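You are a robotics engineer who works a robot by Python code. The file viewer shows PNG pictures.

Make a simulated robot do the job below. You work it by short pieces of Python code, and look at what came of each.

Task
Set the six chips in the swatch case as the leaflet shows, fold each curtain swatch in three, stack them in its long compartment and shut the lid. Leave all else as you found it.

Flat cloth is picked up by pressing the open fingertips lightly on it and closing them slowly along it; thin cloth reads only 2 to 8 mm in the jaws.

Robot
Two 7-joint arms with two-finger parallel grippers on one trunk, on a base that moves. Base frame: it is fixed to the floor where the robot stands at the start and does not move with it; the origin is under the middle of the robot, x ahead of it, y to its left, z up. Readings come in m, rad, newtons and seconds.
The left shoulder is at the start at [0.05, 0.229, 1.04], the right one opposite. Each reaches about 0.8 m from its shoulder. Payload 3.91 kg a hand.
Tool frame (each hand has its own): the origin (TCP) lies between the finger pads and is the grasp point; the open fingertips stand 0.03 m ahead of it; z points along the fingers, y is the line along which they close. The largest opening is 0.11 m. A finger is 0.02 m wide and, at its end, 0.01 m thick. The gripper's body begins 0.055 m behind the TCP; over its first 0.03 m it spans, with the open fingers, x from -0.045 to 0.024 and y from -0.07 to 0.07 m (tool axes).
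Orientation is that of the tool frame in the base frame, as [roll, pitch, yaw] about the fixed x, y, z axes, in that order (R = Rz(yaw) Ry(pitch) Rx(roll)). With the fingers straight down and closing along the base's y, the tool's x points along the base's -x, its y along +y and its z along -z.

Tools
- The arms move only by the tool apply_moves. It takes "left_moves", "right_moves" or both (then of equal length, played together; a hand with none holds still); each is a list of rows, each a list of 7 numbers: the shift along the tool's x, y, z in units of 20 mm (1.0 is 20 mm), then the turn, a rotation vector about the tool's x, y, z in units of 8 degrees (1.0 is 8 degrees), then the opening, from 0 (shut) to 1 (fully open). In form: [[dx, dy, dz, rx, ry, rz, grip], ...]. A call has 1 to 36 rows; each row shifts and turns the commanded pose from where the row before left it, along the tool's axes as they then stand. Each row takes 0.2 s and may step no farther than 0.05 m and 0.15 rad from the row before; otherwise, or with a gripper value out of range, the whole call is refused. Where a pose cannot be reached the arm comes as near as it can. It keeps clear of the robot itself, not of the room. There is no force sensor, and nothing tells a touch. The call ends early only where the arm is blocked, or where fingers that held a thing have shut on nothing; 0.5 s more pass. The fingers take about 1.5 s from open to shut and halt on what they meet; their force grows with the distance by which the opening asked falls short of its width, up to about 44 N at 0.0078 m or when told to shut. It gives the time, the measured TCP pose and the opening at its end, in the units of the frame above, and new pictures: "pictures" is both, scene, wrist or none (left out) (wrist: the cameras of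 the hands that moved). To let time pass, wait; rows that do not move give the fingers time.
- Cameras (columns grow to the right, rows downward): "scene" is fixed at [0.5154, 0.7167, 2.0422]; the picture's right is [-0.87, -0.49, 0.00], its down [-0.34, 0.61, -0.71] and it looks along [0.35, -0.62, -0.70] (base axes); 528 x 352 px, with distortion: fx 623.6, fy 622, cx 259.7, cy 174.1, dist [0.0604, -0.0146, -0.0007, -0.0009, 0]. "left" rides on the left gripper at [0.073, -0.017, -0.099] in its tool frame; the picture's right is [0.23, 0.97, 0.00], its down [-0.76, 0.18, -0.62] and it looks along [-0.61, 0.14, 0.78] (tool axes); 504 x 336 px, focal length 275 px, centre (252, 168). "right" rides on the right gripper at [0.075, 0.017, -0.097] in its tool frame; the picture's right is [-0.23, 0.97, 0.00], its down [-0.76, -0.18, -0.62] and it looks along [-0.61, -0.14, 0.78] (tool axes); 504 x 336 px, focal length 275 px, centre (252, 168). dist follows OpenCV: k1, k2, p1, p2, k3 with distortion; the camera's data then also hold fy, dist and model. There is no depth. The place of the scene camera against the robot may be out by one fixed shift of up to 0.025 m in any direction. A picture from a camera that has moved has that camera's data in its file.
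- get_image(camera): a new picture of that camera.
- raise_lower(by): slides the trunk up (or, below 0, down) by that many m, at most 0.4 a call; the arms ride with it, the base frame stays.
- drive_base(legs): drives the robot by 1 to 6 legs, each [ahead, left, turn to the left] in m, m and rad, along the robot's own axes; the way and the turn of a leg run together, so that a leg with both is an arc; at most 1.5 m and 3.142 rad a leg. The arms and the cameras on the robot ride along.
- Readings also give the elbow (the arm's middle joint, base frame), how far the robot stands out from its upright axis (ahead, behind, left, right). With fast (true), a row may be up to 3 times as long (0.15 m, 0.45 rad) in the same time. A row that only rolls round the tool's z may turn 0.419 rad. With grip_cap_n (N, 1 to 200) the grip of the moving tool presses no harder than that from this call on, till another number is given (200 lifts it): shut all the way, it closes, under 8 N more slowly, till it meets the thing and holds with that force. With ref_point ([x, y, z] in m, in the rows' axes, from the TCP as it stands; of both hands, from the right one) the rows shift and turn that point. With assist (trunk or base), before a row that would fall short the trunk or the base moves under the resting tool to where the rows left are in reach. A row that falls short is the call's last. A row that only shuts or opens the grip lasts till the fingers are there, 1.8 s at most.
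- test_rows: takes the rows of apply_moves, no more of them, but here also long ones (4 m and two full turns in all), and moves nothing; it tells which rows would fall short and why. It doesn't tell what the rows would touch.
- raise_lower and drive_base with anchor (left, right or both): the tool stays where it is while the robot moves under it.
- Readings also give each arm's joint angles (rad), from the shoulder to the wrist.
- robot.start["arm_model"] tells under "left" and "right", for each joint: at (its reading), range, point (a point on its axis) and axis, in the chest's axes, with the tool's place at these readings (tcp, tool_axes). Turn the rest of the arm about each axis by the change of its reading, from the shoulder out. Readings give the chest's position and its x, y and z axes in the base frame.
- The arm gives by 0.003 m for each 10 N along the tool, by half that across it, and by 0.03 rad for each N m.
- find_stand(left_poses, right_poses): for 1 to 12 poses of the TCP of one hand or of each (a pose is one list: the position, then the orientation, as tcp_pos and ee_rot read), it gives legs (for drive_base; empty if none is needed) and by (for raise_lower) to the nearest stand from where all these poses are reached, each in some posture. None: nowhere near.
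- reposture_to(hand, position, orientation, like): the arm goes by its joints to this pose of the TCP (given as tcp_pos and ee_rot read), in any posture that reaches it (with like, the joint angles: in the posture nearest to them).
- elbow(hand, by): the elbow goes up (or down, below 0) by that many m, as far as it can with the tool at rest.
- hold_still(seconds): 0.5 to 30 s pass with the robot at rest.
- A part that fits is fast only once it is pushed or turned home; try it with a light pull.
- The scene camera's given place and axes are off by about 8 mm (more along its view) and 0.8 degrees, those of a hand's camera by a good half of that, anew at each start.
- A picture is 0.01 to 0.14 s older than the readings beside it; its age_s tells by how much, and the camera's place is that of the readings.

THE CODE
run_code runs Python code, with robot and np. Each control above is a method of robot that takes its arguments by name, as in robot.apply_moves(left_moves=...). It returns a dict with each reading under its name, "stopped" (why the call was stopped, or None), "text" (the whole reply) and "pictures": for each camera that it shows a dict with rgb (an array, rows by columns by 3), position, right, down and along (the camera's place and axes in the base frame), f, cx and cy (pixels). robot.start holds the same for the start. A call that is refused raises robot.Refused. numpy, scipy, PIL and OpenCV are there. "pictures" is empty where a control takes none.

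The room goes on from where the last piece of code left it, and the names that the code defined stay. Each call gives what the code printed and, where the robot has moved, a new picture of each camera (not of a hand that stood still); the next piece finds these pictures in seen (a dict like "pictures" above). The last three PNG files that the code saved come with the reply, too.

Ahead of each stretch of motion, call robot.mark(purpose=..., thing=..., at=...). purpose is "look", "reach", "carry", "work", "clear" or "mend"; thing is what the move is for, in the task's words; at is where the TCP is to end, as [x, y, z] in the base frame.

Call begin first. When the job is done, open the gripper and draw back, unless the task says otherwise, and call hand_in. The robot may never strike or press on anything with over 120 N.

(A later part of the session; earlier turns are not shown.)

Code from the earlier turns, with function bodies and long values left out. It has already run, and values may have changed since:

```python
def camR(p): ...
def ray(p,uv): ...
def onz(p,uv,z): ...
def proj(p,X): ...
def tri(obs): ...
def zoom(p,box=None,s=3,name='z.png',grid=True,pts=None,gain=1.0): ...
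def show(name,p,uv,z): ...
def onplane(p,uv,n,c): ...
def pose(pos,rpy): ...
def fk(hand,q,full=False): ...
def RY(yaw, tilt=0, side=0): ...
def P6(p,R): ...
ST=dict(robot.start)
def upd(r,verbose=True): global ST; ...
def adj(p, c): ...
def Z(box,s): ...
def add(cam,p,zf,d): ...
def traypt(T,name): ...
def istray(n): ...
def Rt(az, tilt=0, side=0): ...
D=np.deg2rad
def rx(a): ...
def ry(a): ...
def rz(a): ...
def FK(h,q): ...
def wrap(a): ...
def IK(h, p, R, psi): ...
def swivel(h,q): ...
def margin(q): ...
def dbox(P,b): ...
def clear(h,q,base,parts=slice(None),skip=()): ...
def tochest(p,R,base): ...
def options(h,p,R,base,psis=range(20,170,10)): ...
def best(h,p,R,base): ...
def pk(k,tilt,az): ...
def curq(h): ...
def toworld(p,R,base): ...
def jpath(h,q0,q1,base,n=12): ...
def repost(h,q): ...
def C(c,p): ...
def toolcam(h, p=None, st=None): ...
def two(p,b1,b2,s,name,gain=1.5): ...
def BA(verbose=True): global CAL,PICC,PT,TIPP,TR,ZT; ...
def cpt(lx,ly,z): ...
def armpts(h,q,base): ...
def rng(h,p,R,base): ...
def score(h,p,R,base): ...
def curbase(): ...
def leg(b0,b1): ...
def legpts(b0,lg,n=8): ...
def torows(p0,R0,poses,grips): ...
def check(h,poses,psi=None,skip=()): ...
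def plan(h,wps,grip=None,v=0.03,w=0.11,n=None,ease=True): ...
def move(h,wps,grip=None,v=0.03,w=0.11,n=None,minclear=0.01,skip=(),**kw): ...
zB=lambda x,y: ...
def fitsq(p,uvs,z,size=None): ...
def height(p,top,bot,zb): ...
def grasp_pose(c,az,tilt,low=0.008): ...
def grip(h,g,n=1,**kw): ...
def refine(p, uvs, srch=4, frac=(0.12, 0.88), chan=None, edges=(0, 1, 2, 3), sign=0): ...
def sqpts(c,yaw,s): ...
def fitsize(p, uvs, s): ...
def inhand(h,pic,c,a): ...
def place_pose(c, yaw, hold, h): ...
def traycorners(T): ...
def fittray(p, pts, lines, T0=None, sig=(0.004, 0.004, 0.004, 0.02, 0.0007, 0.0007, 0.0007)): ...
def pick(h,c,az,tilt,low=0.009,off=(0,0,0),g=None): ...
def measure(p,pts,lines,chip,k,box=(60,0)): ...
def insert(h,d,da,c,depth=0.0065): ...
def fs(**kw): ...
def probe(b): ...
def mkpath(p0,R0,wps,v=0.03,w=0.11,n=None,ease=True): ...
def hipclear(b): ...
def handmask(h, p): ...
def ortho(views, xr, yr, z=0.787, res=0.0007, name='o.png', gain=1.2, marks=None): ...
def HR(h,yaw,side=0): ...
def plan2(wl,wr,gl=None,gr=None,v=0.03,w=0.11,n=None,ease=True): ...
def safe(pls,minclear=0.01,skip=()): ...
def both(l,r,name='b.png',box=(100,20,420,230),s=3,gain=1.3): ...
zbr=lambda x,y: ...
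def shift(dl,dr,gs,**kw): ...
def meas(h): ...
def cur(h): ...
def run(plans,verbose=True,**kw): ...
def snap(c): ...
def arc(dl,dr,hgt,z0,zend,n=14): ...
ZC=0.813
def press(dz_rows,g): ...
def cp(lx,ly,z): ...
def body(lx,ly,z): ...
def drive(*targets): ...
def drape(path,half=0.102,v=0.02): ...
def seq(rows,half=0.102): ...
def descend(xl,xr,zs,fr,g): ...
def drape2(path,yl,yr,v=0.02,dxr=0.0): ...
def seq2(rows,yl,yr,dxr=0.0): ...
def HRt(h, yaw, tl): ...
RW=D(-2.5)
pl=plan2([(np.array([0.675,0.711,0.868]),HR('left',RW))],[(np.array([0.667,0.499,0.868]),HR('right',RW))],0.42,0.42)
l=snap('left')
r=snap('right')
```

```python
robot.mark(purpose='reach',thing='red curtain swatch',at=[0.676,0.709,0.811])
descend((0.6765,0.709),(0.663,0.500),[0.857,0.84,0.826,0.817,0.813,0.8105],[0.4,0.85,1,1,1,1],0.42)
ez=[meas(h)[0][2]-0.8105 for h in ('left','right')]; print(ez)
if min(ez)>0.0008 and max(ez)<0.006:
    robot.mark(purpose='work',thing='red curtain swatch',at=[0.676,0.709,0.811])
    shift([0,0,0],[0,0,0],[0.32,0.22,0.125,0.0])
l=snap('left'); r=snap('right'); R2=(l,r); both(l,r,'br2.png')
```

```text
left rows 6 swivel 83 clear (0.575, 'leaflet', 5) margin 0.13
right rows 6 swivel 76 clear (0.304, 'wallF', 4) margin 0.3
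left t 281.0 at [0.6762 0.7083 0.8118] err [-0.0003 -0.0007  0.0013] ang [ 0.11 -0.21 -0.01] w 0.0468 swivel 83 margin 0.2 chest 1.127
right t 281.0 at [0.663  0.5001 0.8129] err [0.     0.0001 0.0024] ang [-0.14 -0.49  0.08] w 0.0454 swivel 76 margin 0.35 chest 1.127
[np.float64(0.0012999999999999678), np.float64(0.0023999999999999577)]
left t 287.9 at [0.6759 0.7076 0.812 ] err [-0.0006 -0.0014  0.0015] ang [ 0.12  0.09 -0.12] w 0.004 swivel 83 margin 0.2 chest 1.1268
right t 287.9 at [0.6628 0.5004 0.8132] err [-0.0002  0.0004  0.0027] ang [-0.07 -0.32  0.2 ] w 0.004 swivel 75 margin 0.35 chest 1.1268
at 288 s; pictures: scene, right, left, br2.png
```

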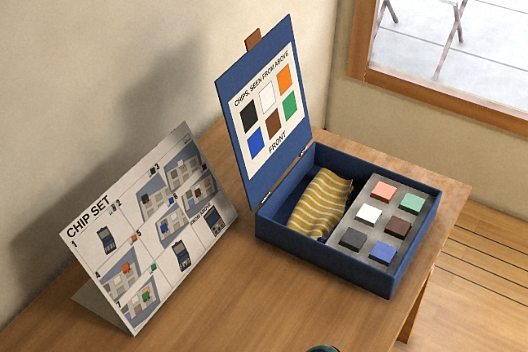

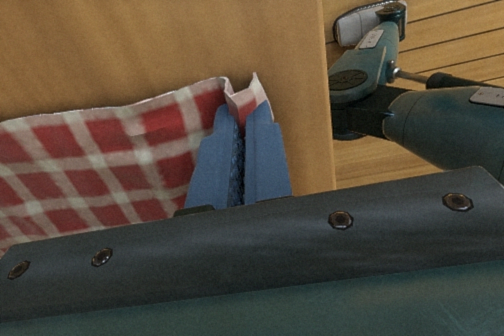

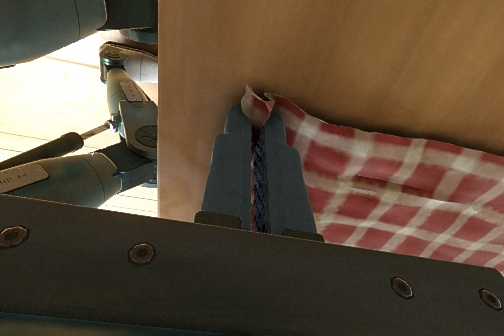

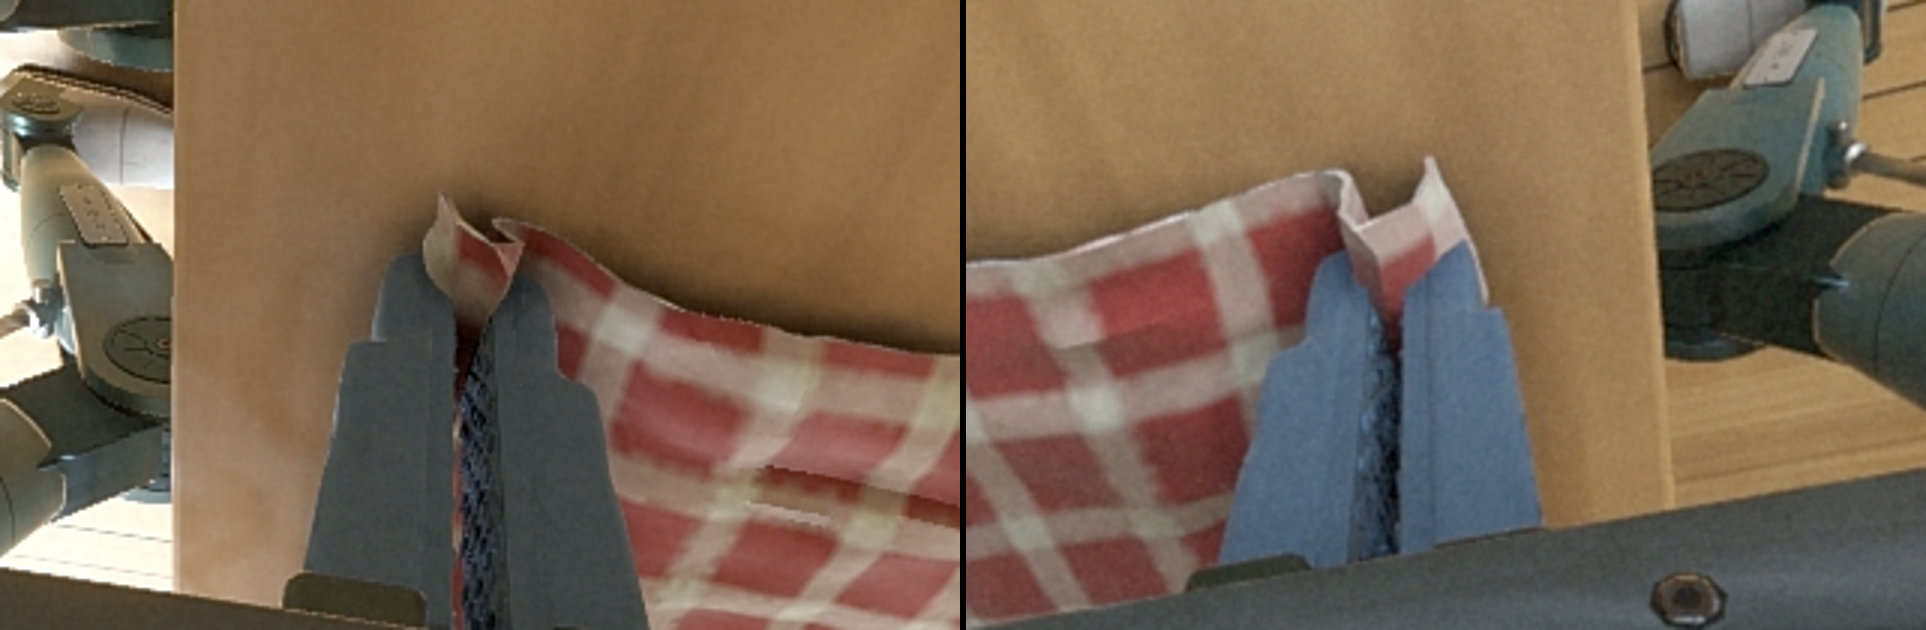

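```python
TIP=0.028
def arct(dl,dr,hgt,zend,tl,yaw,n=14):
    pls={}
    for h,d in (('left',dl),('right',dr)):
        p,R=cur(h); poses=[]
        for i in range(1,n+1):
            s=i/n; th=np.pi*(s-0.6*np.sin(2*np.pi*s)/(2*np.pi)); f=(1-np.cos(th))/2
            q=p+np.array([d[0],d[1],0])*f; q[2]=ZC-TIP+hgt*np.sin(th)+zend*f
            Ri=HRt(h,yaw,tl*th/np.pi); poses.append((q-TIP*Ri[:,2],Ri))
        pls[h]=(poses,[0]*n)
    return pls
pl=arct((0.13,-0.014),(0.13,-0.014),0.052,0.016,D(30),RW)
robot.mark(purpose='work',thing='red curtain swatch',at=pl['left'][0][-1][0].round(3).tolist())
run(safe(pl))
l=snap('left'); r=snap('right'); R3=(l,r); both(l,r,'br3.png')
ortho([('left',l),('right',r)],(0.70,1.02),(0.43,0.79),z=0.79,res=0.0005,name='or3.png')
```

```text
left rows 14 swivel 83 clear (0.053, 'table', 13) margin 0.21
right rows 14 swivel 75 clear (0.053, 'table', 13) margin 0.2
left t 291.2 at [0.8202 0.6929 0.8251] err [-0.0003 -0.0015 -0.0001] ang [-0.12 -0.11 -0.07] w 0.0025 swivel 82 margin 0.22 chest 1.1256
right t 291.2 at [0.8077 0.4857 0.8251] err [ 0.0007  0.0003 -0.0001] ang [ 0.16 -0.18 -0.09] w 0.0025 swivel 76 margin 0.21 chest 1.1256
at 291 s; pictures: scene, right, left, br3.png, or3.png
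```

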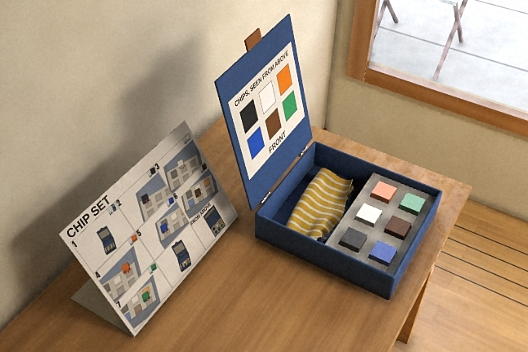

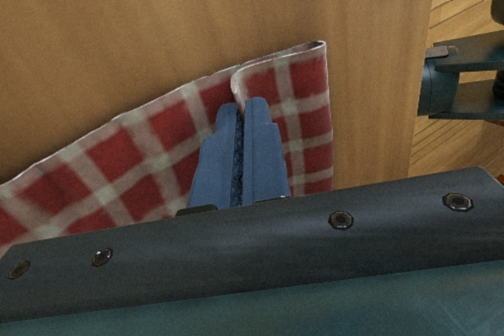

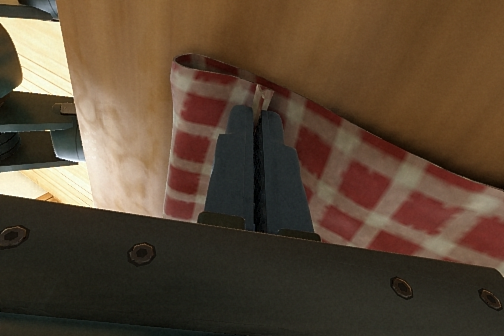

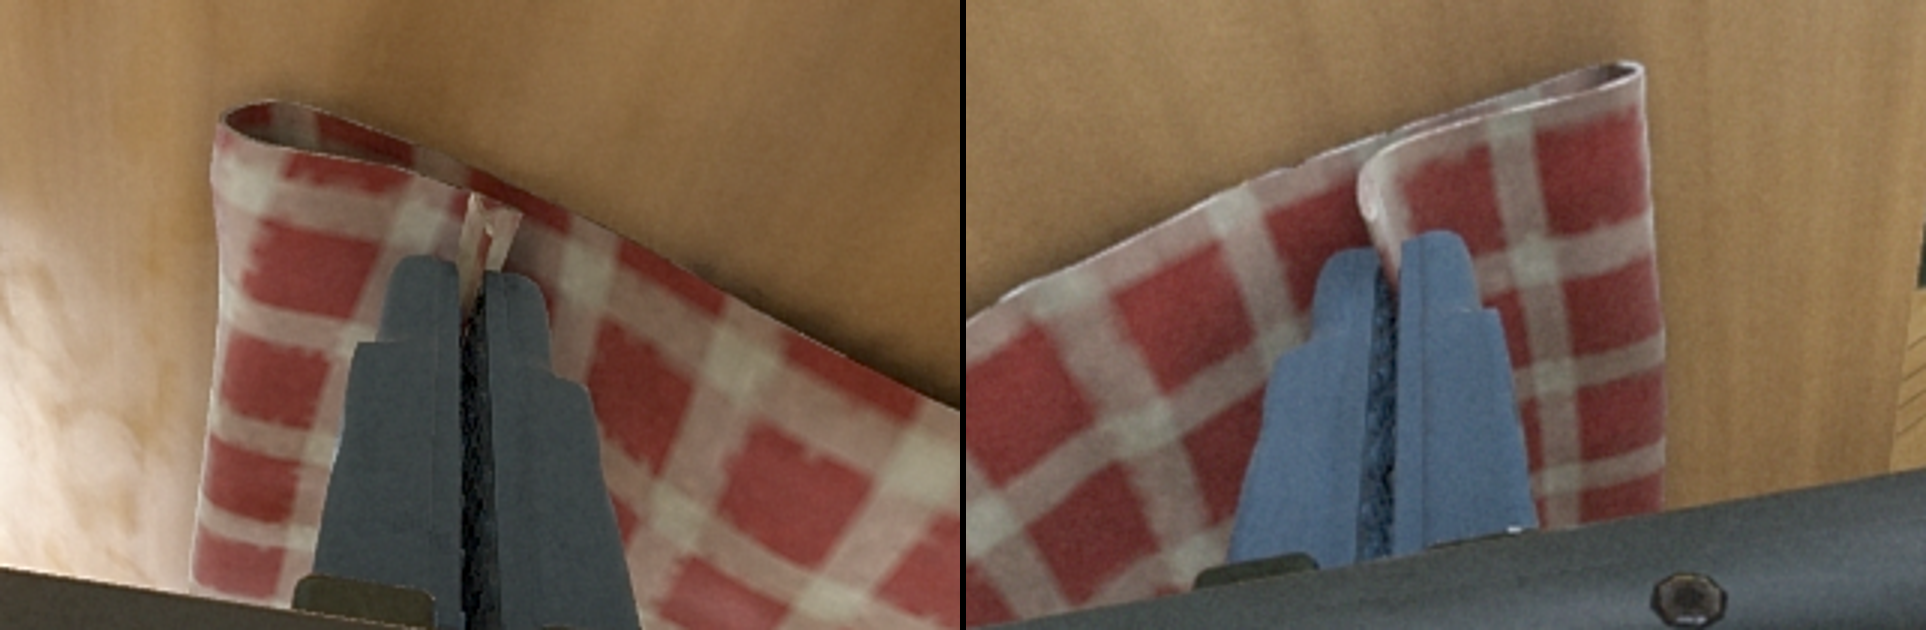

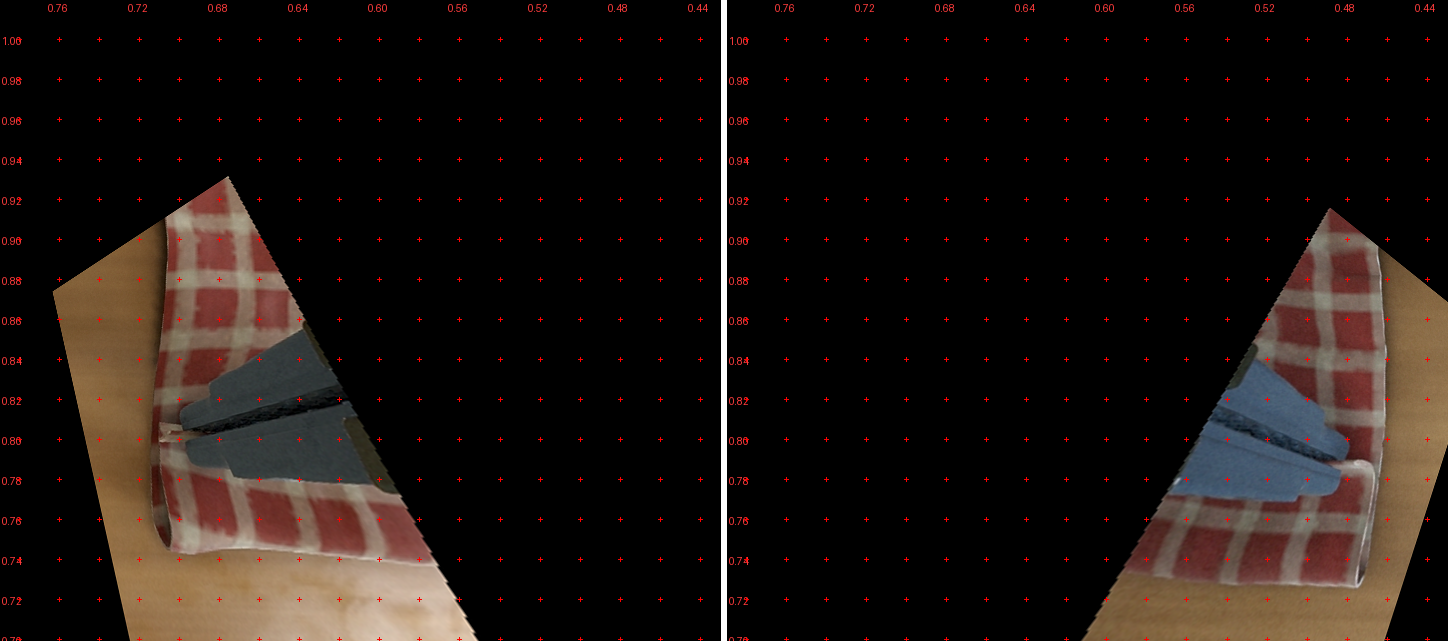

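```python
robot.mark(purpose='work',thing='red curtain swatch',at=[0.839,0.693,0.825])
shift([0.018,-0.0015,0.0],[0.03,-0.002,0.0],[0,0,0,0])
l=snap('left'); r=snap('right'); R4=(l,r)
ortho([('left',l),('right',r)],(0.70,0.96),(0.43,0.79),z=0.79,res=0.0005,name='or4.png')
robot.mark(purpose='clear',thing='red curtain swatch',at=[0.86,0.692,0.838])
shift([0.022,-0.001,0.013],[0.022,-0.001,0.013],[0.15,0.3,0.42])
robot.mark(purpose='reach',thing='red curtain swatch',at=[0.977,0.688,0.811])
pl=plan2([(np.array([0.91,0.69,0.842]),HRt('left',RW,D(20))),(np.array([0.975,0.688,0.84]),HR('left',RW))],[(np.array([0.905,0.481,0.842]),HRt('right',RW,D(20))),(np.array([0.964,0.48,0.84]),HR('right',RW))],0.42,0.42)
run(safe(pl))
l=snap('left'); r=snap('right'); R5=(l,r)
ortho([('left',l),('right',r)],(0.76,1.06),(0.43,0.79),z=0.789,res=0.0005,name='or5.png')
```

```text
left t 292.5 at [0.8379 0.6919 0.8247] err [-0.0006 -0.001  -0.0005] ang [-0.24 -0.22 -0.01] w 0.0025 swivel 82 margin 0.2 chest 1.1256
right t 292.5 at [0.8371 0.484  0.8255] err [0.0001 0.0006 0.0003] ang [ 0.28 -0.18 -0.09] w 0.0025 swivel 76 margin 0.19 chest 1.1256
left t 293.5 at [0.8603 0.6913 0.8379] err [-0.0002 -0.0006 -0.0003] ang [-0.18 -0.11  0.11] w 0.0457 swivel 82 margin 0.16 chest 1.1256
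right t 293.5 at [0.8592 0.4818 0.8385] err [ 0.0002 -0.0006  0.0003] ang [-0.28  0.13 -0.2 ] w 0.0464 swivel 77 margin 0.15 chest 1.1256
left rows 7 swivel 82 clear (0.07, 'table', 0) margin 0.17
right rows 7 swivel 77 clear (0.07, 'table', 0) margin 0.17
left t 295.9 at [0.9754 0.6882 0.8399] err [ 0.0004  0.0002 -0.0001] ang [-0.11  0.21 -0.12] w 0.0457 swivel 84 margin 0.54 chest 1.1256
right t 295.9 at [0.9638 0.4799 0.84  ] err [-0.0002 -0.0001  0.    ] ang [ 0.11 -0.03  0.08] w 0.0464 swivel 82 margin 0.51 chest 1.1256
at 296 s; pictures: scene, right, left, or4.png, or5.png
```

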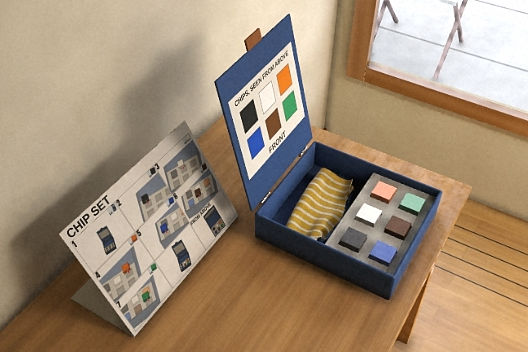

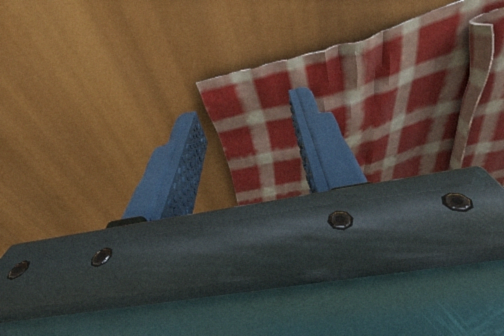

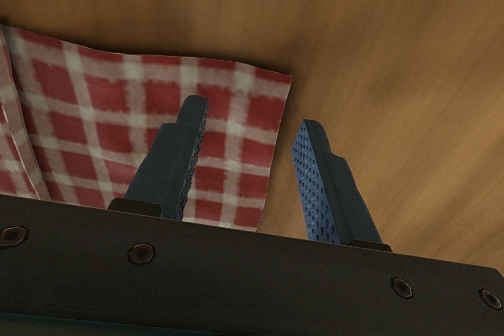

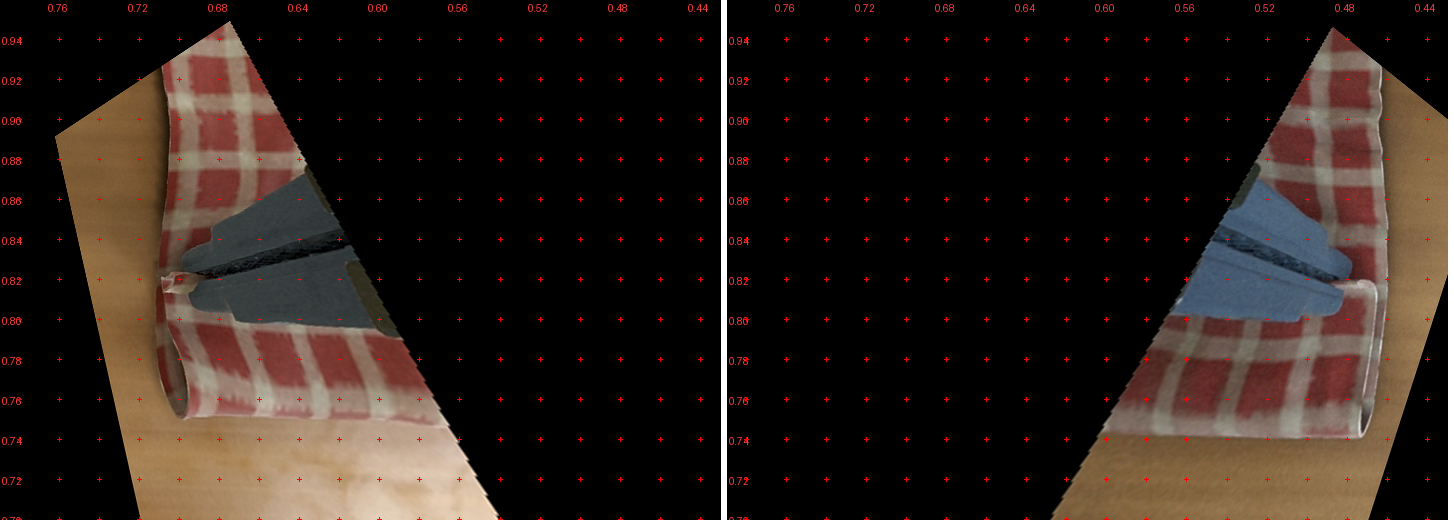

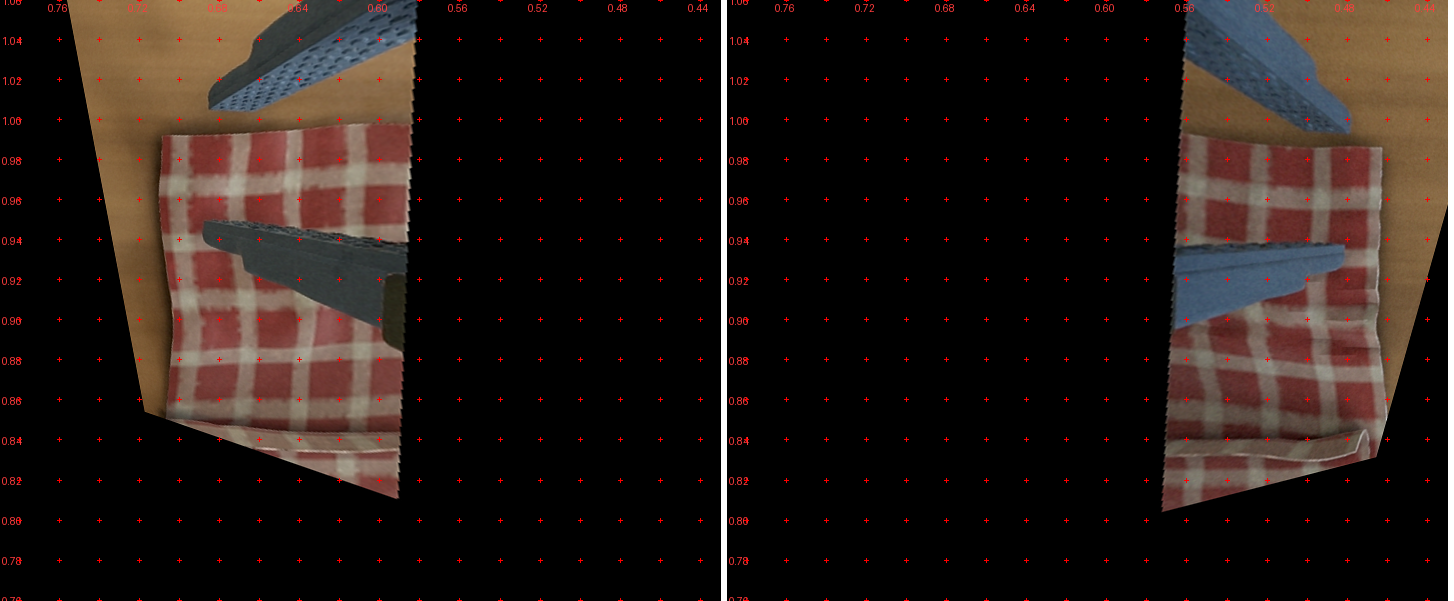

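```python
robot.mark(purpose='reach',thing='red curtain swatch',at=[0.974,0.689,0.811])
descend((0.9745,0.689),(0.968,0.483),[0.828,0.817,0.813,0.8105],[0.8,1,1,1],0.42)
ez=[meas(h)[0][2]-0.8105 for h in ('left','right')]; print(ez)
if min(ez)>0.0008 and max(ez)<0.006:
    robot.mark(purpose='work',thing='red curtain swatch',at=[0.974,0.689,0.811])
    shift([0,0,0],[0,0,0],[0.32,0.22,0.125,0.0])
l=snap('left'); r=snap('right'); R6=(l,r); both(l,r,'br6.png')
ortho([('left',l),('right',r)],(0.80,1.04),(0.43,0.79),z=0.789,res=0.0005,name='or6.png')
```

```text
left rows 4 swivel 84 clear (0.356, 'wall', 0) margin 0.56
right rows 4 swivel 82 clear (0.245, 'leaflet', 3) margin 0.46
left t 296.9 at [0.9736 0.6891 0.8123] err [-0.0009  0.0001  0.0018] ang [-0.11  0.21 -0.12] w 0.0457 swivel 84 margin 0.58 chest 1.1258
right t 296.9 at [0.9685 0.4827 0.8136] err [ 0.0005 -0.0003  0.0031] ang [ 0.11 -0.03  0.08] w 0.0464 swivel 82 margin 0.45 chest 1.1258
[np.float64(0.0018000000000000238), np.float64(0.0030999999999999917)]
left t 308.2 at [0.9748 0.689  0.8124] err [0.0003 0.     0.0019] ang [-0.18 -0.08  0.22] w 0.004 swivel 86 margin 0.6 chest 1.1254
right t 308.2 at [0.9681 0.4832 0.8136] err [0.0001 0.0002 0.0031] ang [ 0.1  -0.44  0.08] w 0.005 swivel 82 margin 0.46 chest 1.1254
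at 308 s; pictures: scene, right, left, br6.png, or6.png
```

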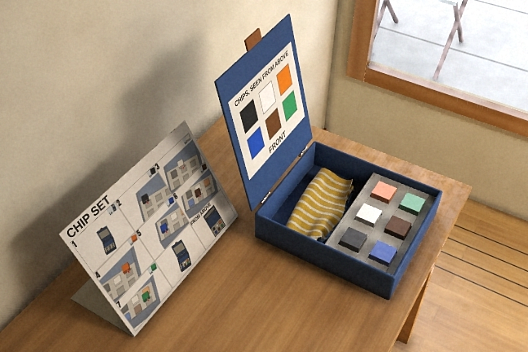

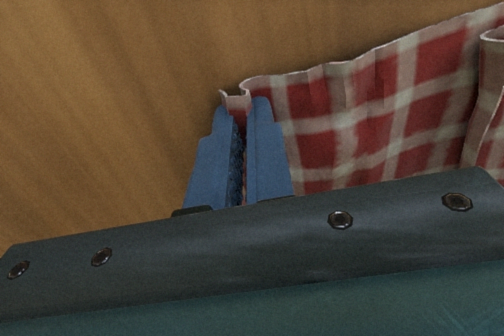

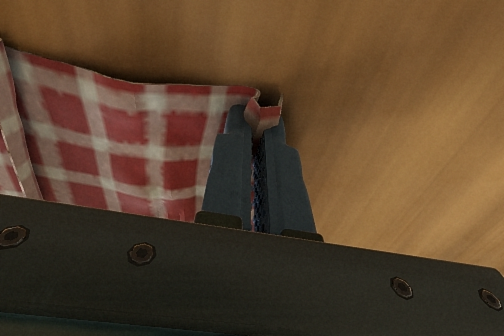

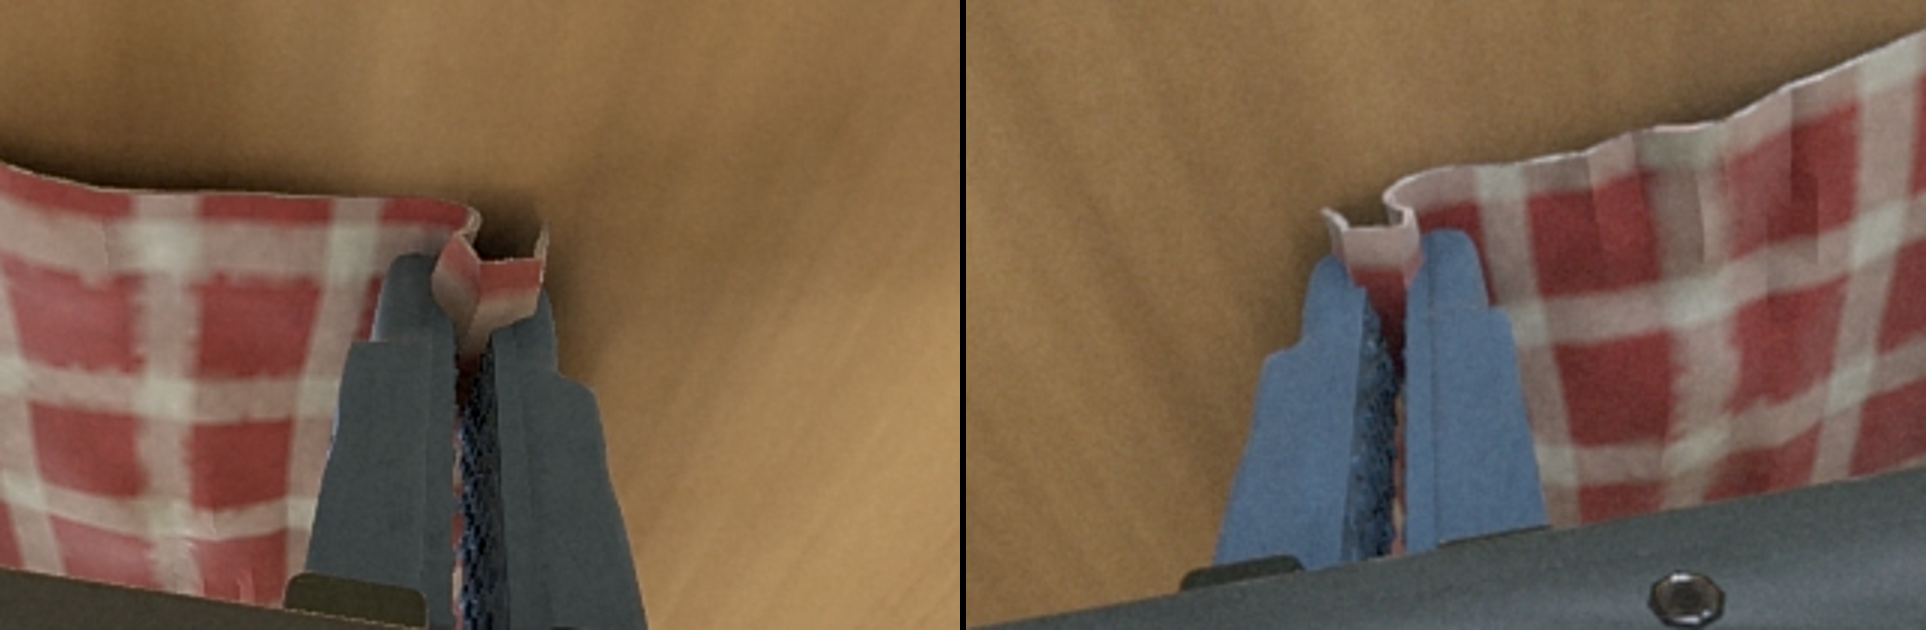

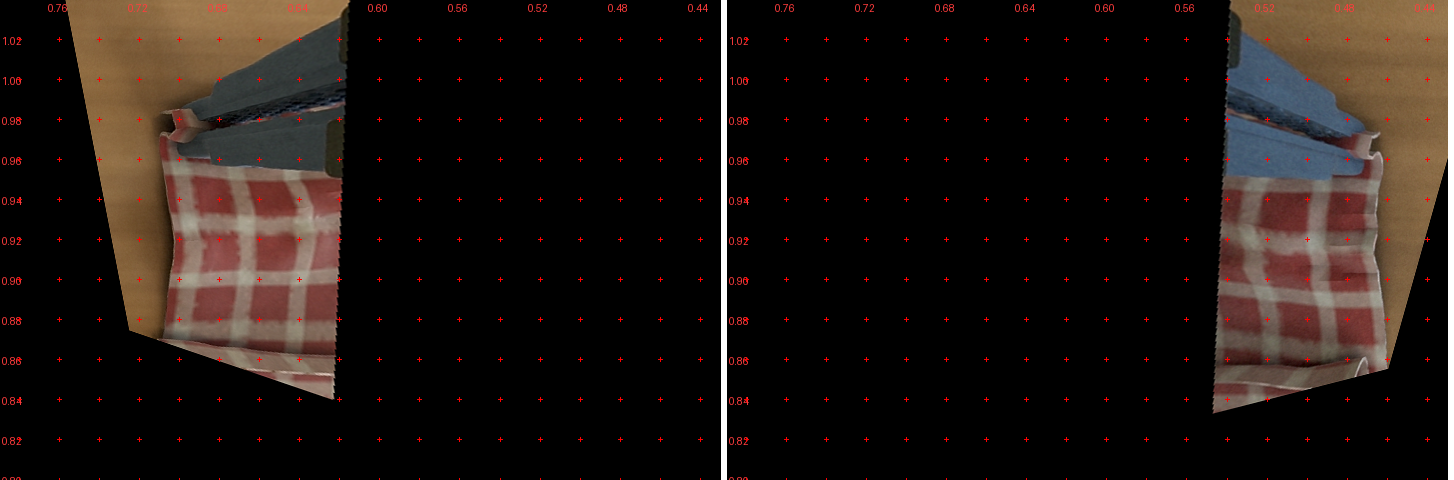

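```python
robot.mark(purpose='work',thing='red curtain swatch',at=[0.822,0.692,0.83])
run(safe(arc((-0.152,0.003),(-0.162,0.002),0.06,ZC,0.017)))
l=snap('left'); r=snap('right'); R7=(l,r); both(l,r,'br7.png')
ortho([('left',l),('right',r)],(0.72,0.96),(0.43,0.79),z=0.793,res=0.0005,name='or7.png')
```

```text
left rows 14 swivel 86 clear (0.087, 'table', 0) margin 0.47
right rows 14 swivel 82 clear (0.087, 'table', 0) margin 0.42
left t 311.5 at [0.8218 0.692  0.8293] err [-0.0007  0.     -0.0007] ang [0.12 0.09 0.11] w 0.0022 swivel 86 margin 0.54 chest 1.126
right t 311.5 at [0.8055 0.4851 0.8299] err [-0.0005  0.0001 -0.0001] ang [-0.18 -0.08  0.14] w 0.0022 swivel 83 margin 0.5 chest 1.126
at 311 s; pictures: scene, right, left, br7.png, or7.png
```

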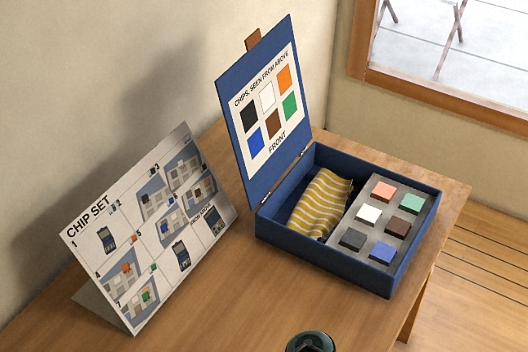

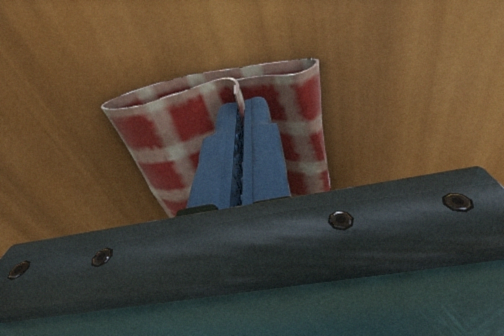

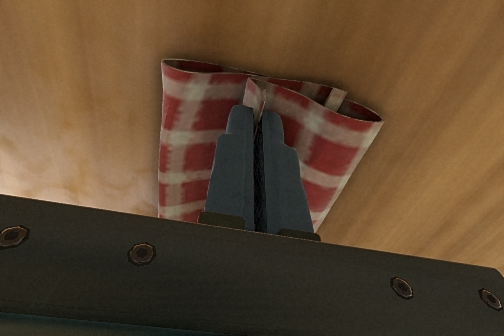

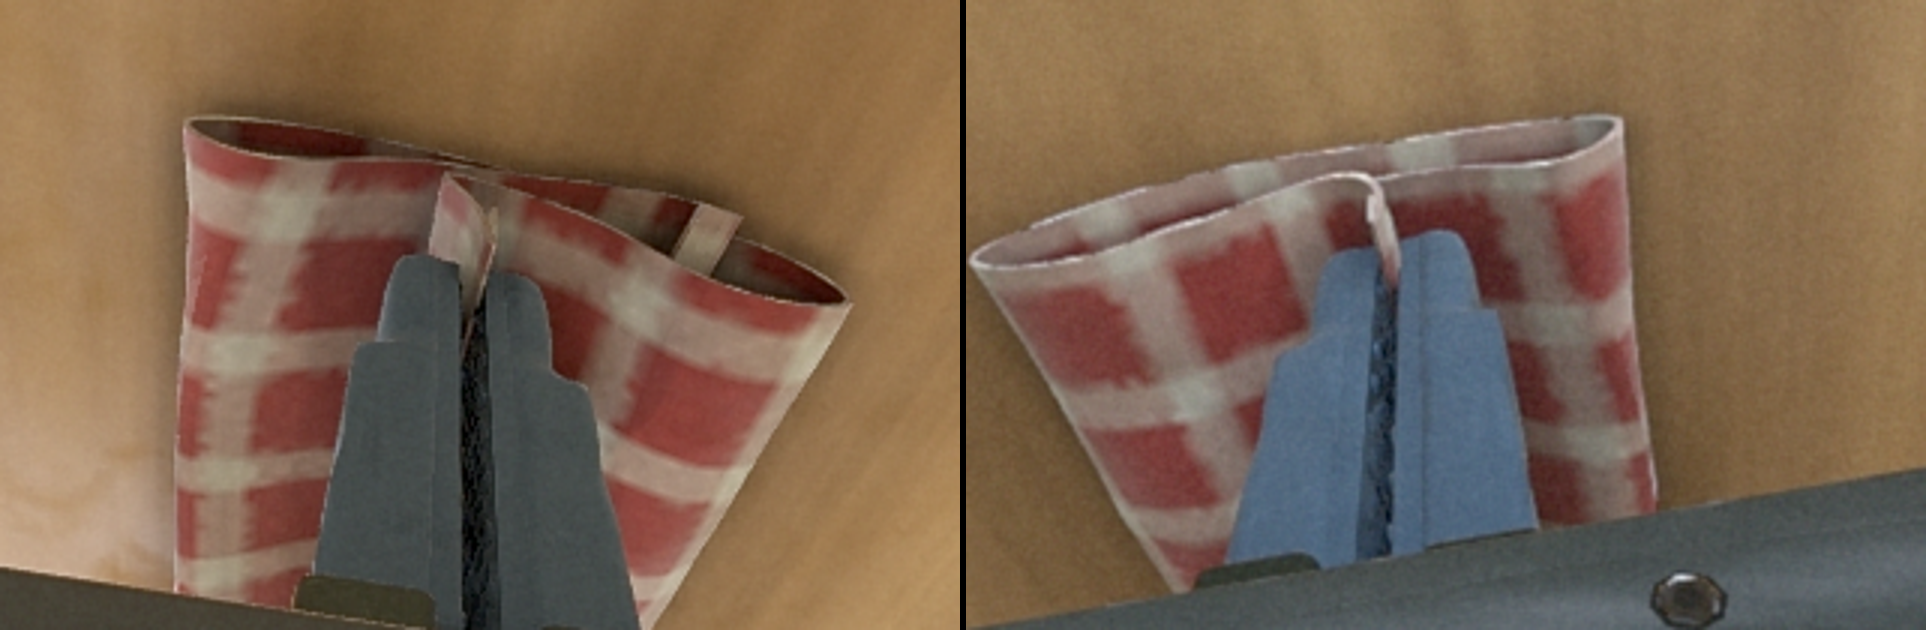

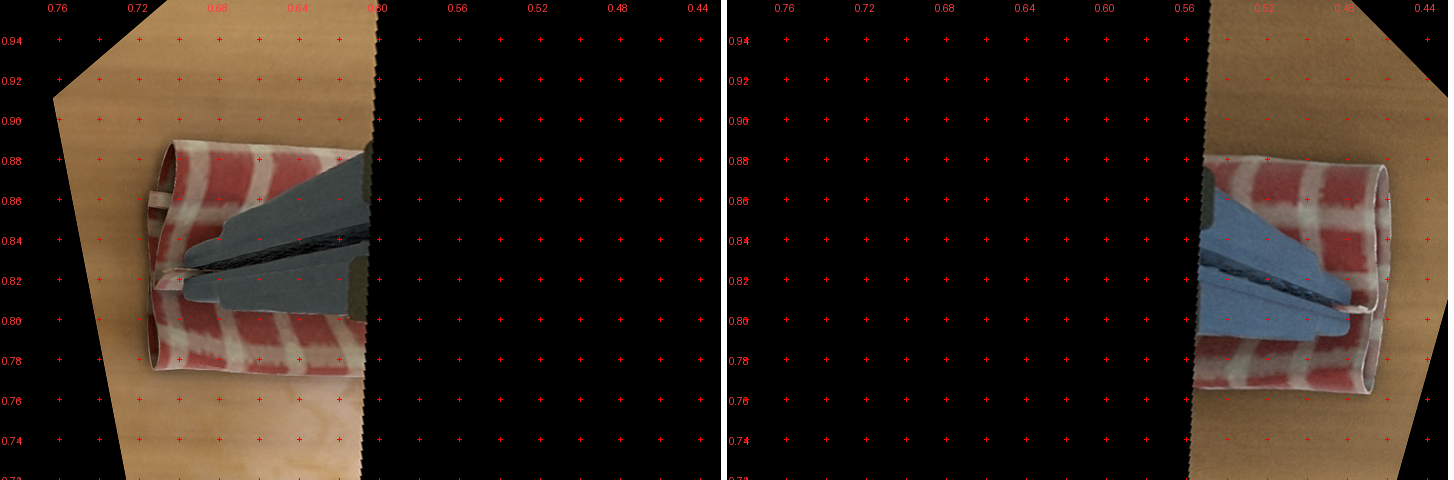

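```python
robot.mark(purpose='clear',thing='red curtain swatch',at=[0.795,0.69,0.832])
shift([-0.028,-0.001,0.002],[-0.025,0.003,0.002],[0.15,0.3,0.45,0.56])
l=snap('left'); r=snap('right'); R8=(l,r); both(l,r,'br8.png')
ortho([('left',l),('right',r)],(0.72,0.96),(0.43,0.79),z=0.793,res=0.0005,name='or8.png')
```

```text
left t 312.9 at [0.7938 0.6914 0.8317] err [-0.0007  0.0004 -0.0003] ang [0.12 0.09 0.11] w 0.0616 swivel 86 margin 0.53 chest 1.126
right t 312.9 at [0.7809 0.4881 0.8319] err [-0.0001  0.0001 -0.0001] ang [-0.18 -0.08  0.14] w 0.0616 swivel 82 margin 0.48 chest 1.126
at 313 s; pictures: scene, right, left, br8.png, or8.png
```

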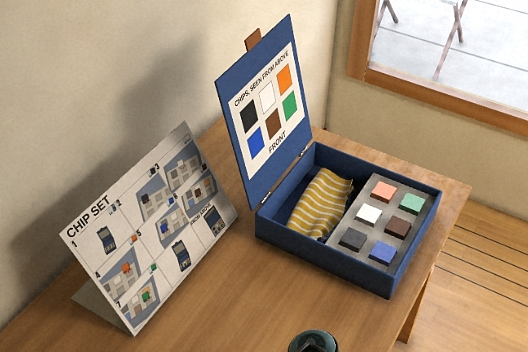

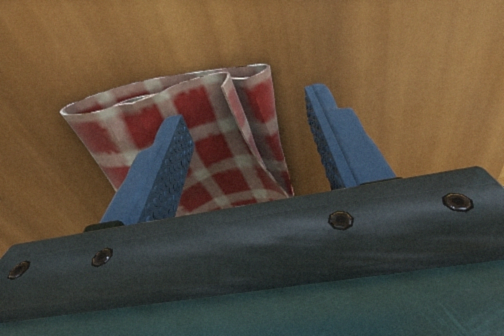

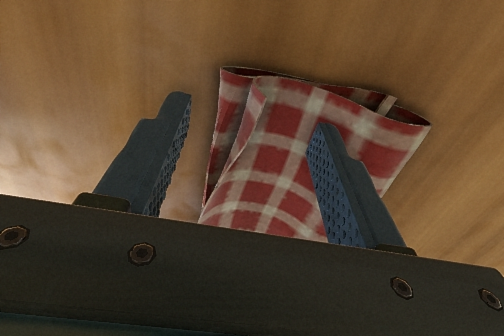

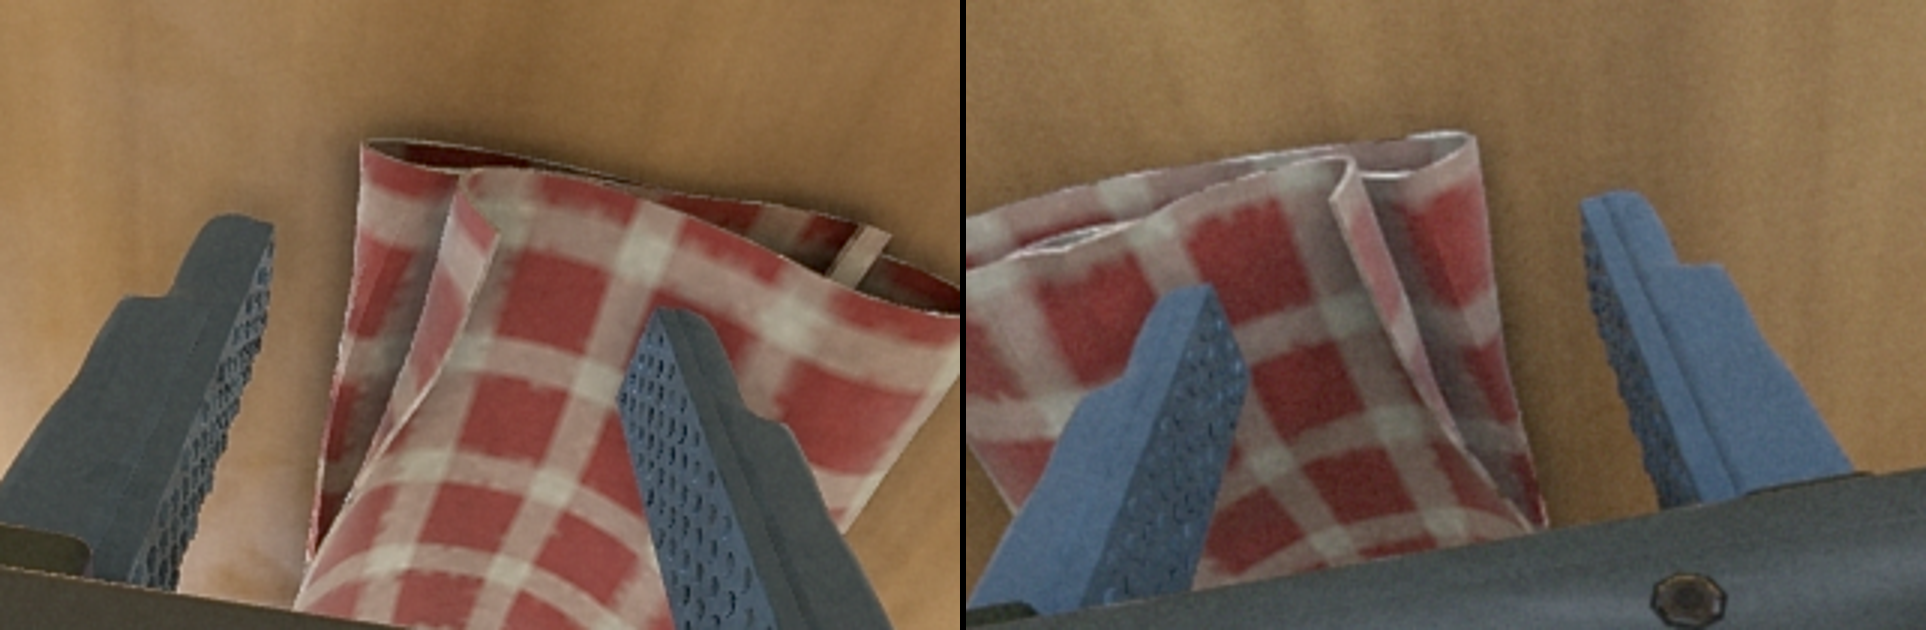

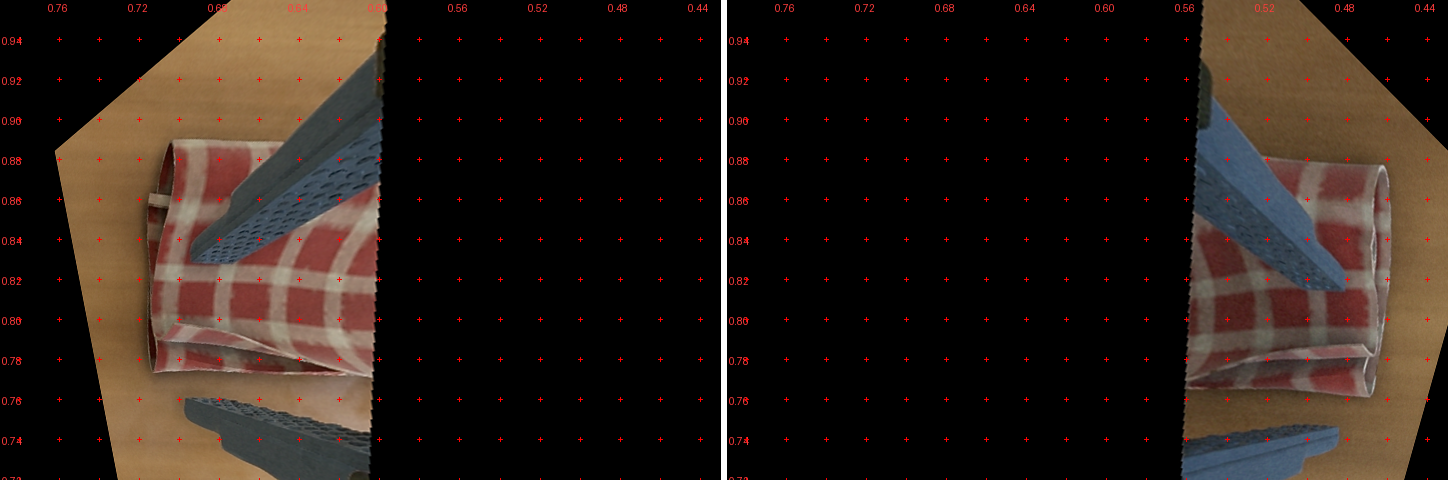

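```python
robot.mark(purpose='reach',thing='red curtain swatch',at=[0.794,0.689,0.8125])
descend((0.794,0.689),(0.783,0.491),[0.827,0.82,0.815,0.8122],[0.7,1,1,1],0.5)
ez=[meas(h)[0][2]-0.8122 for h in ('left','right')]; print(ez)
if max(ez)<0.008:
    robot.mark(purpose='work',thing='red curtain swatch',at=[0.794,0.689,0.8125])
    shift([0,0,0],[0,0,0],[0.36,0.24,0.13,0.0])
l=snap('left'); r=snap('right'); R9=(l,r); both(l,r,'br9.png')
```

```text
left rows 4 swivel 86 clear (0.494, 'leaflet', 3) margin 0.53
right rows 4 swivel 82 clear (0.324, 'wallF', 3) margin 0.49
left t 314.1 at [0.7937 0.6891 0.8138] err [-0.0003  0.0001  0.0016] ang [ 0.11 -0.1   0.11] w 0.0544 swivel 86 margin 0.56 chest 1.1263
right t 314.1 at [0.7832 0.4916 0.8149] err [0.0002 0.0006 0.0027] ang [-0.25 -0.48  0.08] w 0.0547 swivel 82 margin 0.51 chest 1.1263
[np.float64(0.0015999999999999348), np.float64(0.0026999999999999247)]
left t 321.1 at [0.793  0.6883 0.8144] err [-0.001  -0.0007  0.0022] ang [-0.29 -0.08 -0.18] w 0.004 swivel 86 margin 0.56 chest 1.1262
right t 321.1 at [0.7823 0.4923 0.8152] err [-0.0007  0.0013  0.003 ] ang [ 0.22 -0.22 -0.09] w 0.0058 swivel 82 margin 0.51 chest 1.1262
at 321 s; pictures: scene, right, left, br9.png
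```

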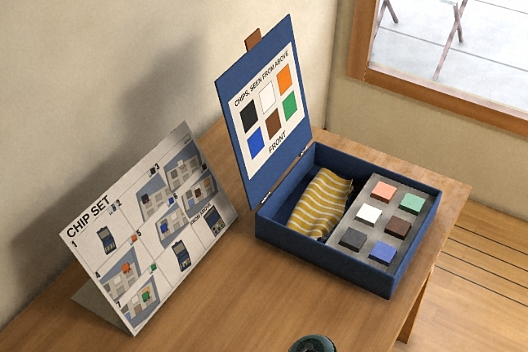

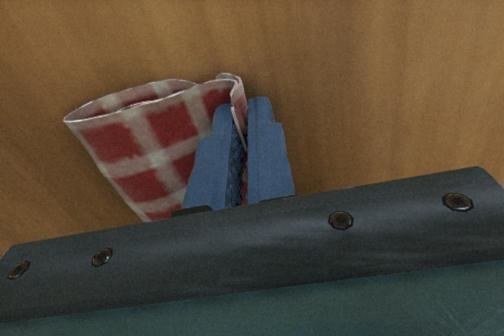

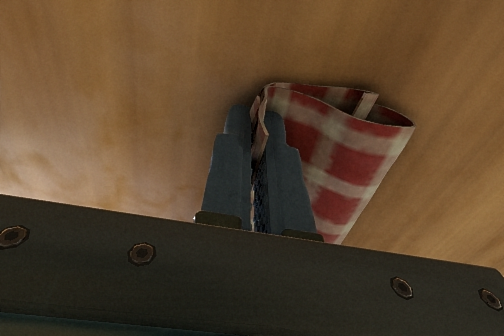

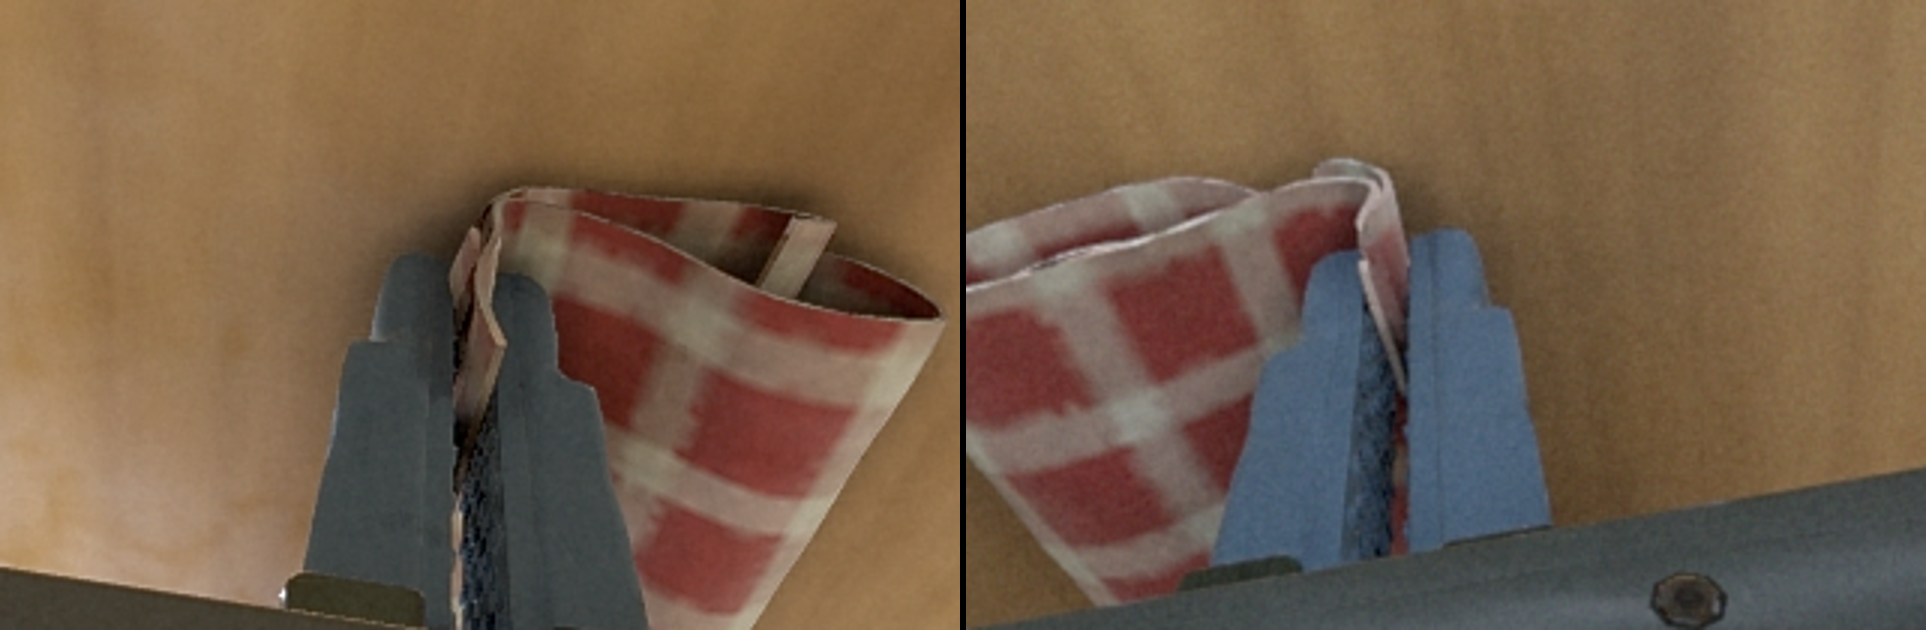

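```python
print(ST['time_s'], cur('left')[0], cur('right')[0], ST['left_grip_width'], ST['right_grip_width'])
robot.mark(purpose='carry',thing='red curtain swatch',at=cp(0.155,0.098,0.858).round(3).tolist())
hb=curbase()[2]
pl=plan2([(np.array([0.812,0.686,0.875]),HR('left',hb)),(body(0.50,0.0985,1.015),HR('left',hb))],[(np.array([0.802,0.489,0.875]),HR('right',hb)),(body(0.50,-0.0985,1.015),HR('right',hb))],v=0.025)
run(safe(pl))
l=snap('left'); r=snap('right'); R10=(l,r); both(l,r,'br10.png',box=(100,0,420,230))
```

```text
321.1 [0.794  0.689  0.8122] [0.783  0.491  0.8122] 0.004 0.0058
left rows 12 swivel 86 clear (0.088, 'table', 0) margin 0.26
right rows 12 swivel 82 clear (0.088, 'table', 0) margin 0.22
left t 324.0 at [0.8789 0.6406 1.0152] err [-0.0009  0.0002  0.0002] ang [-0.11  0.1   0.05] w 0.004 swivel 83 margin 0.23 chest 1.1255
right t 324.0 at [0.8718 0.4434 1.0149] err [ 0.     -0.0001 -0.0001] ang [-0.11  0.1   0.26] w 0.0029 swivel 81 margin 0.2 chest 1.1255
at 324 s; pictures: scene, right, left, br10.png
```

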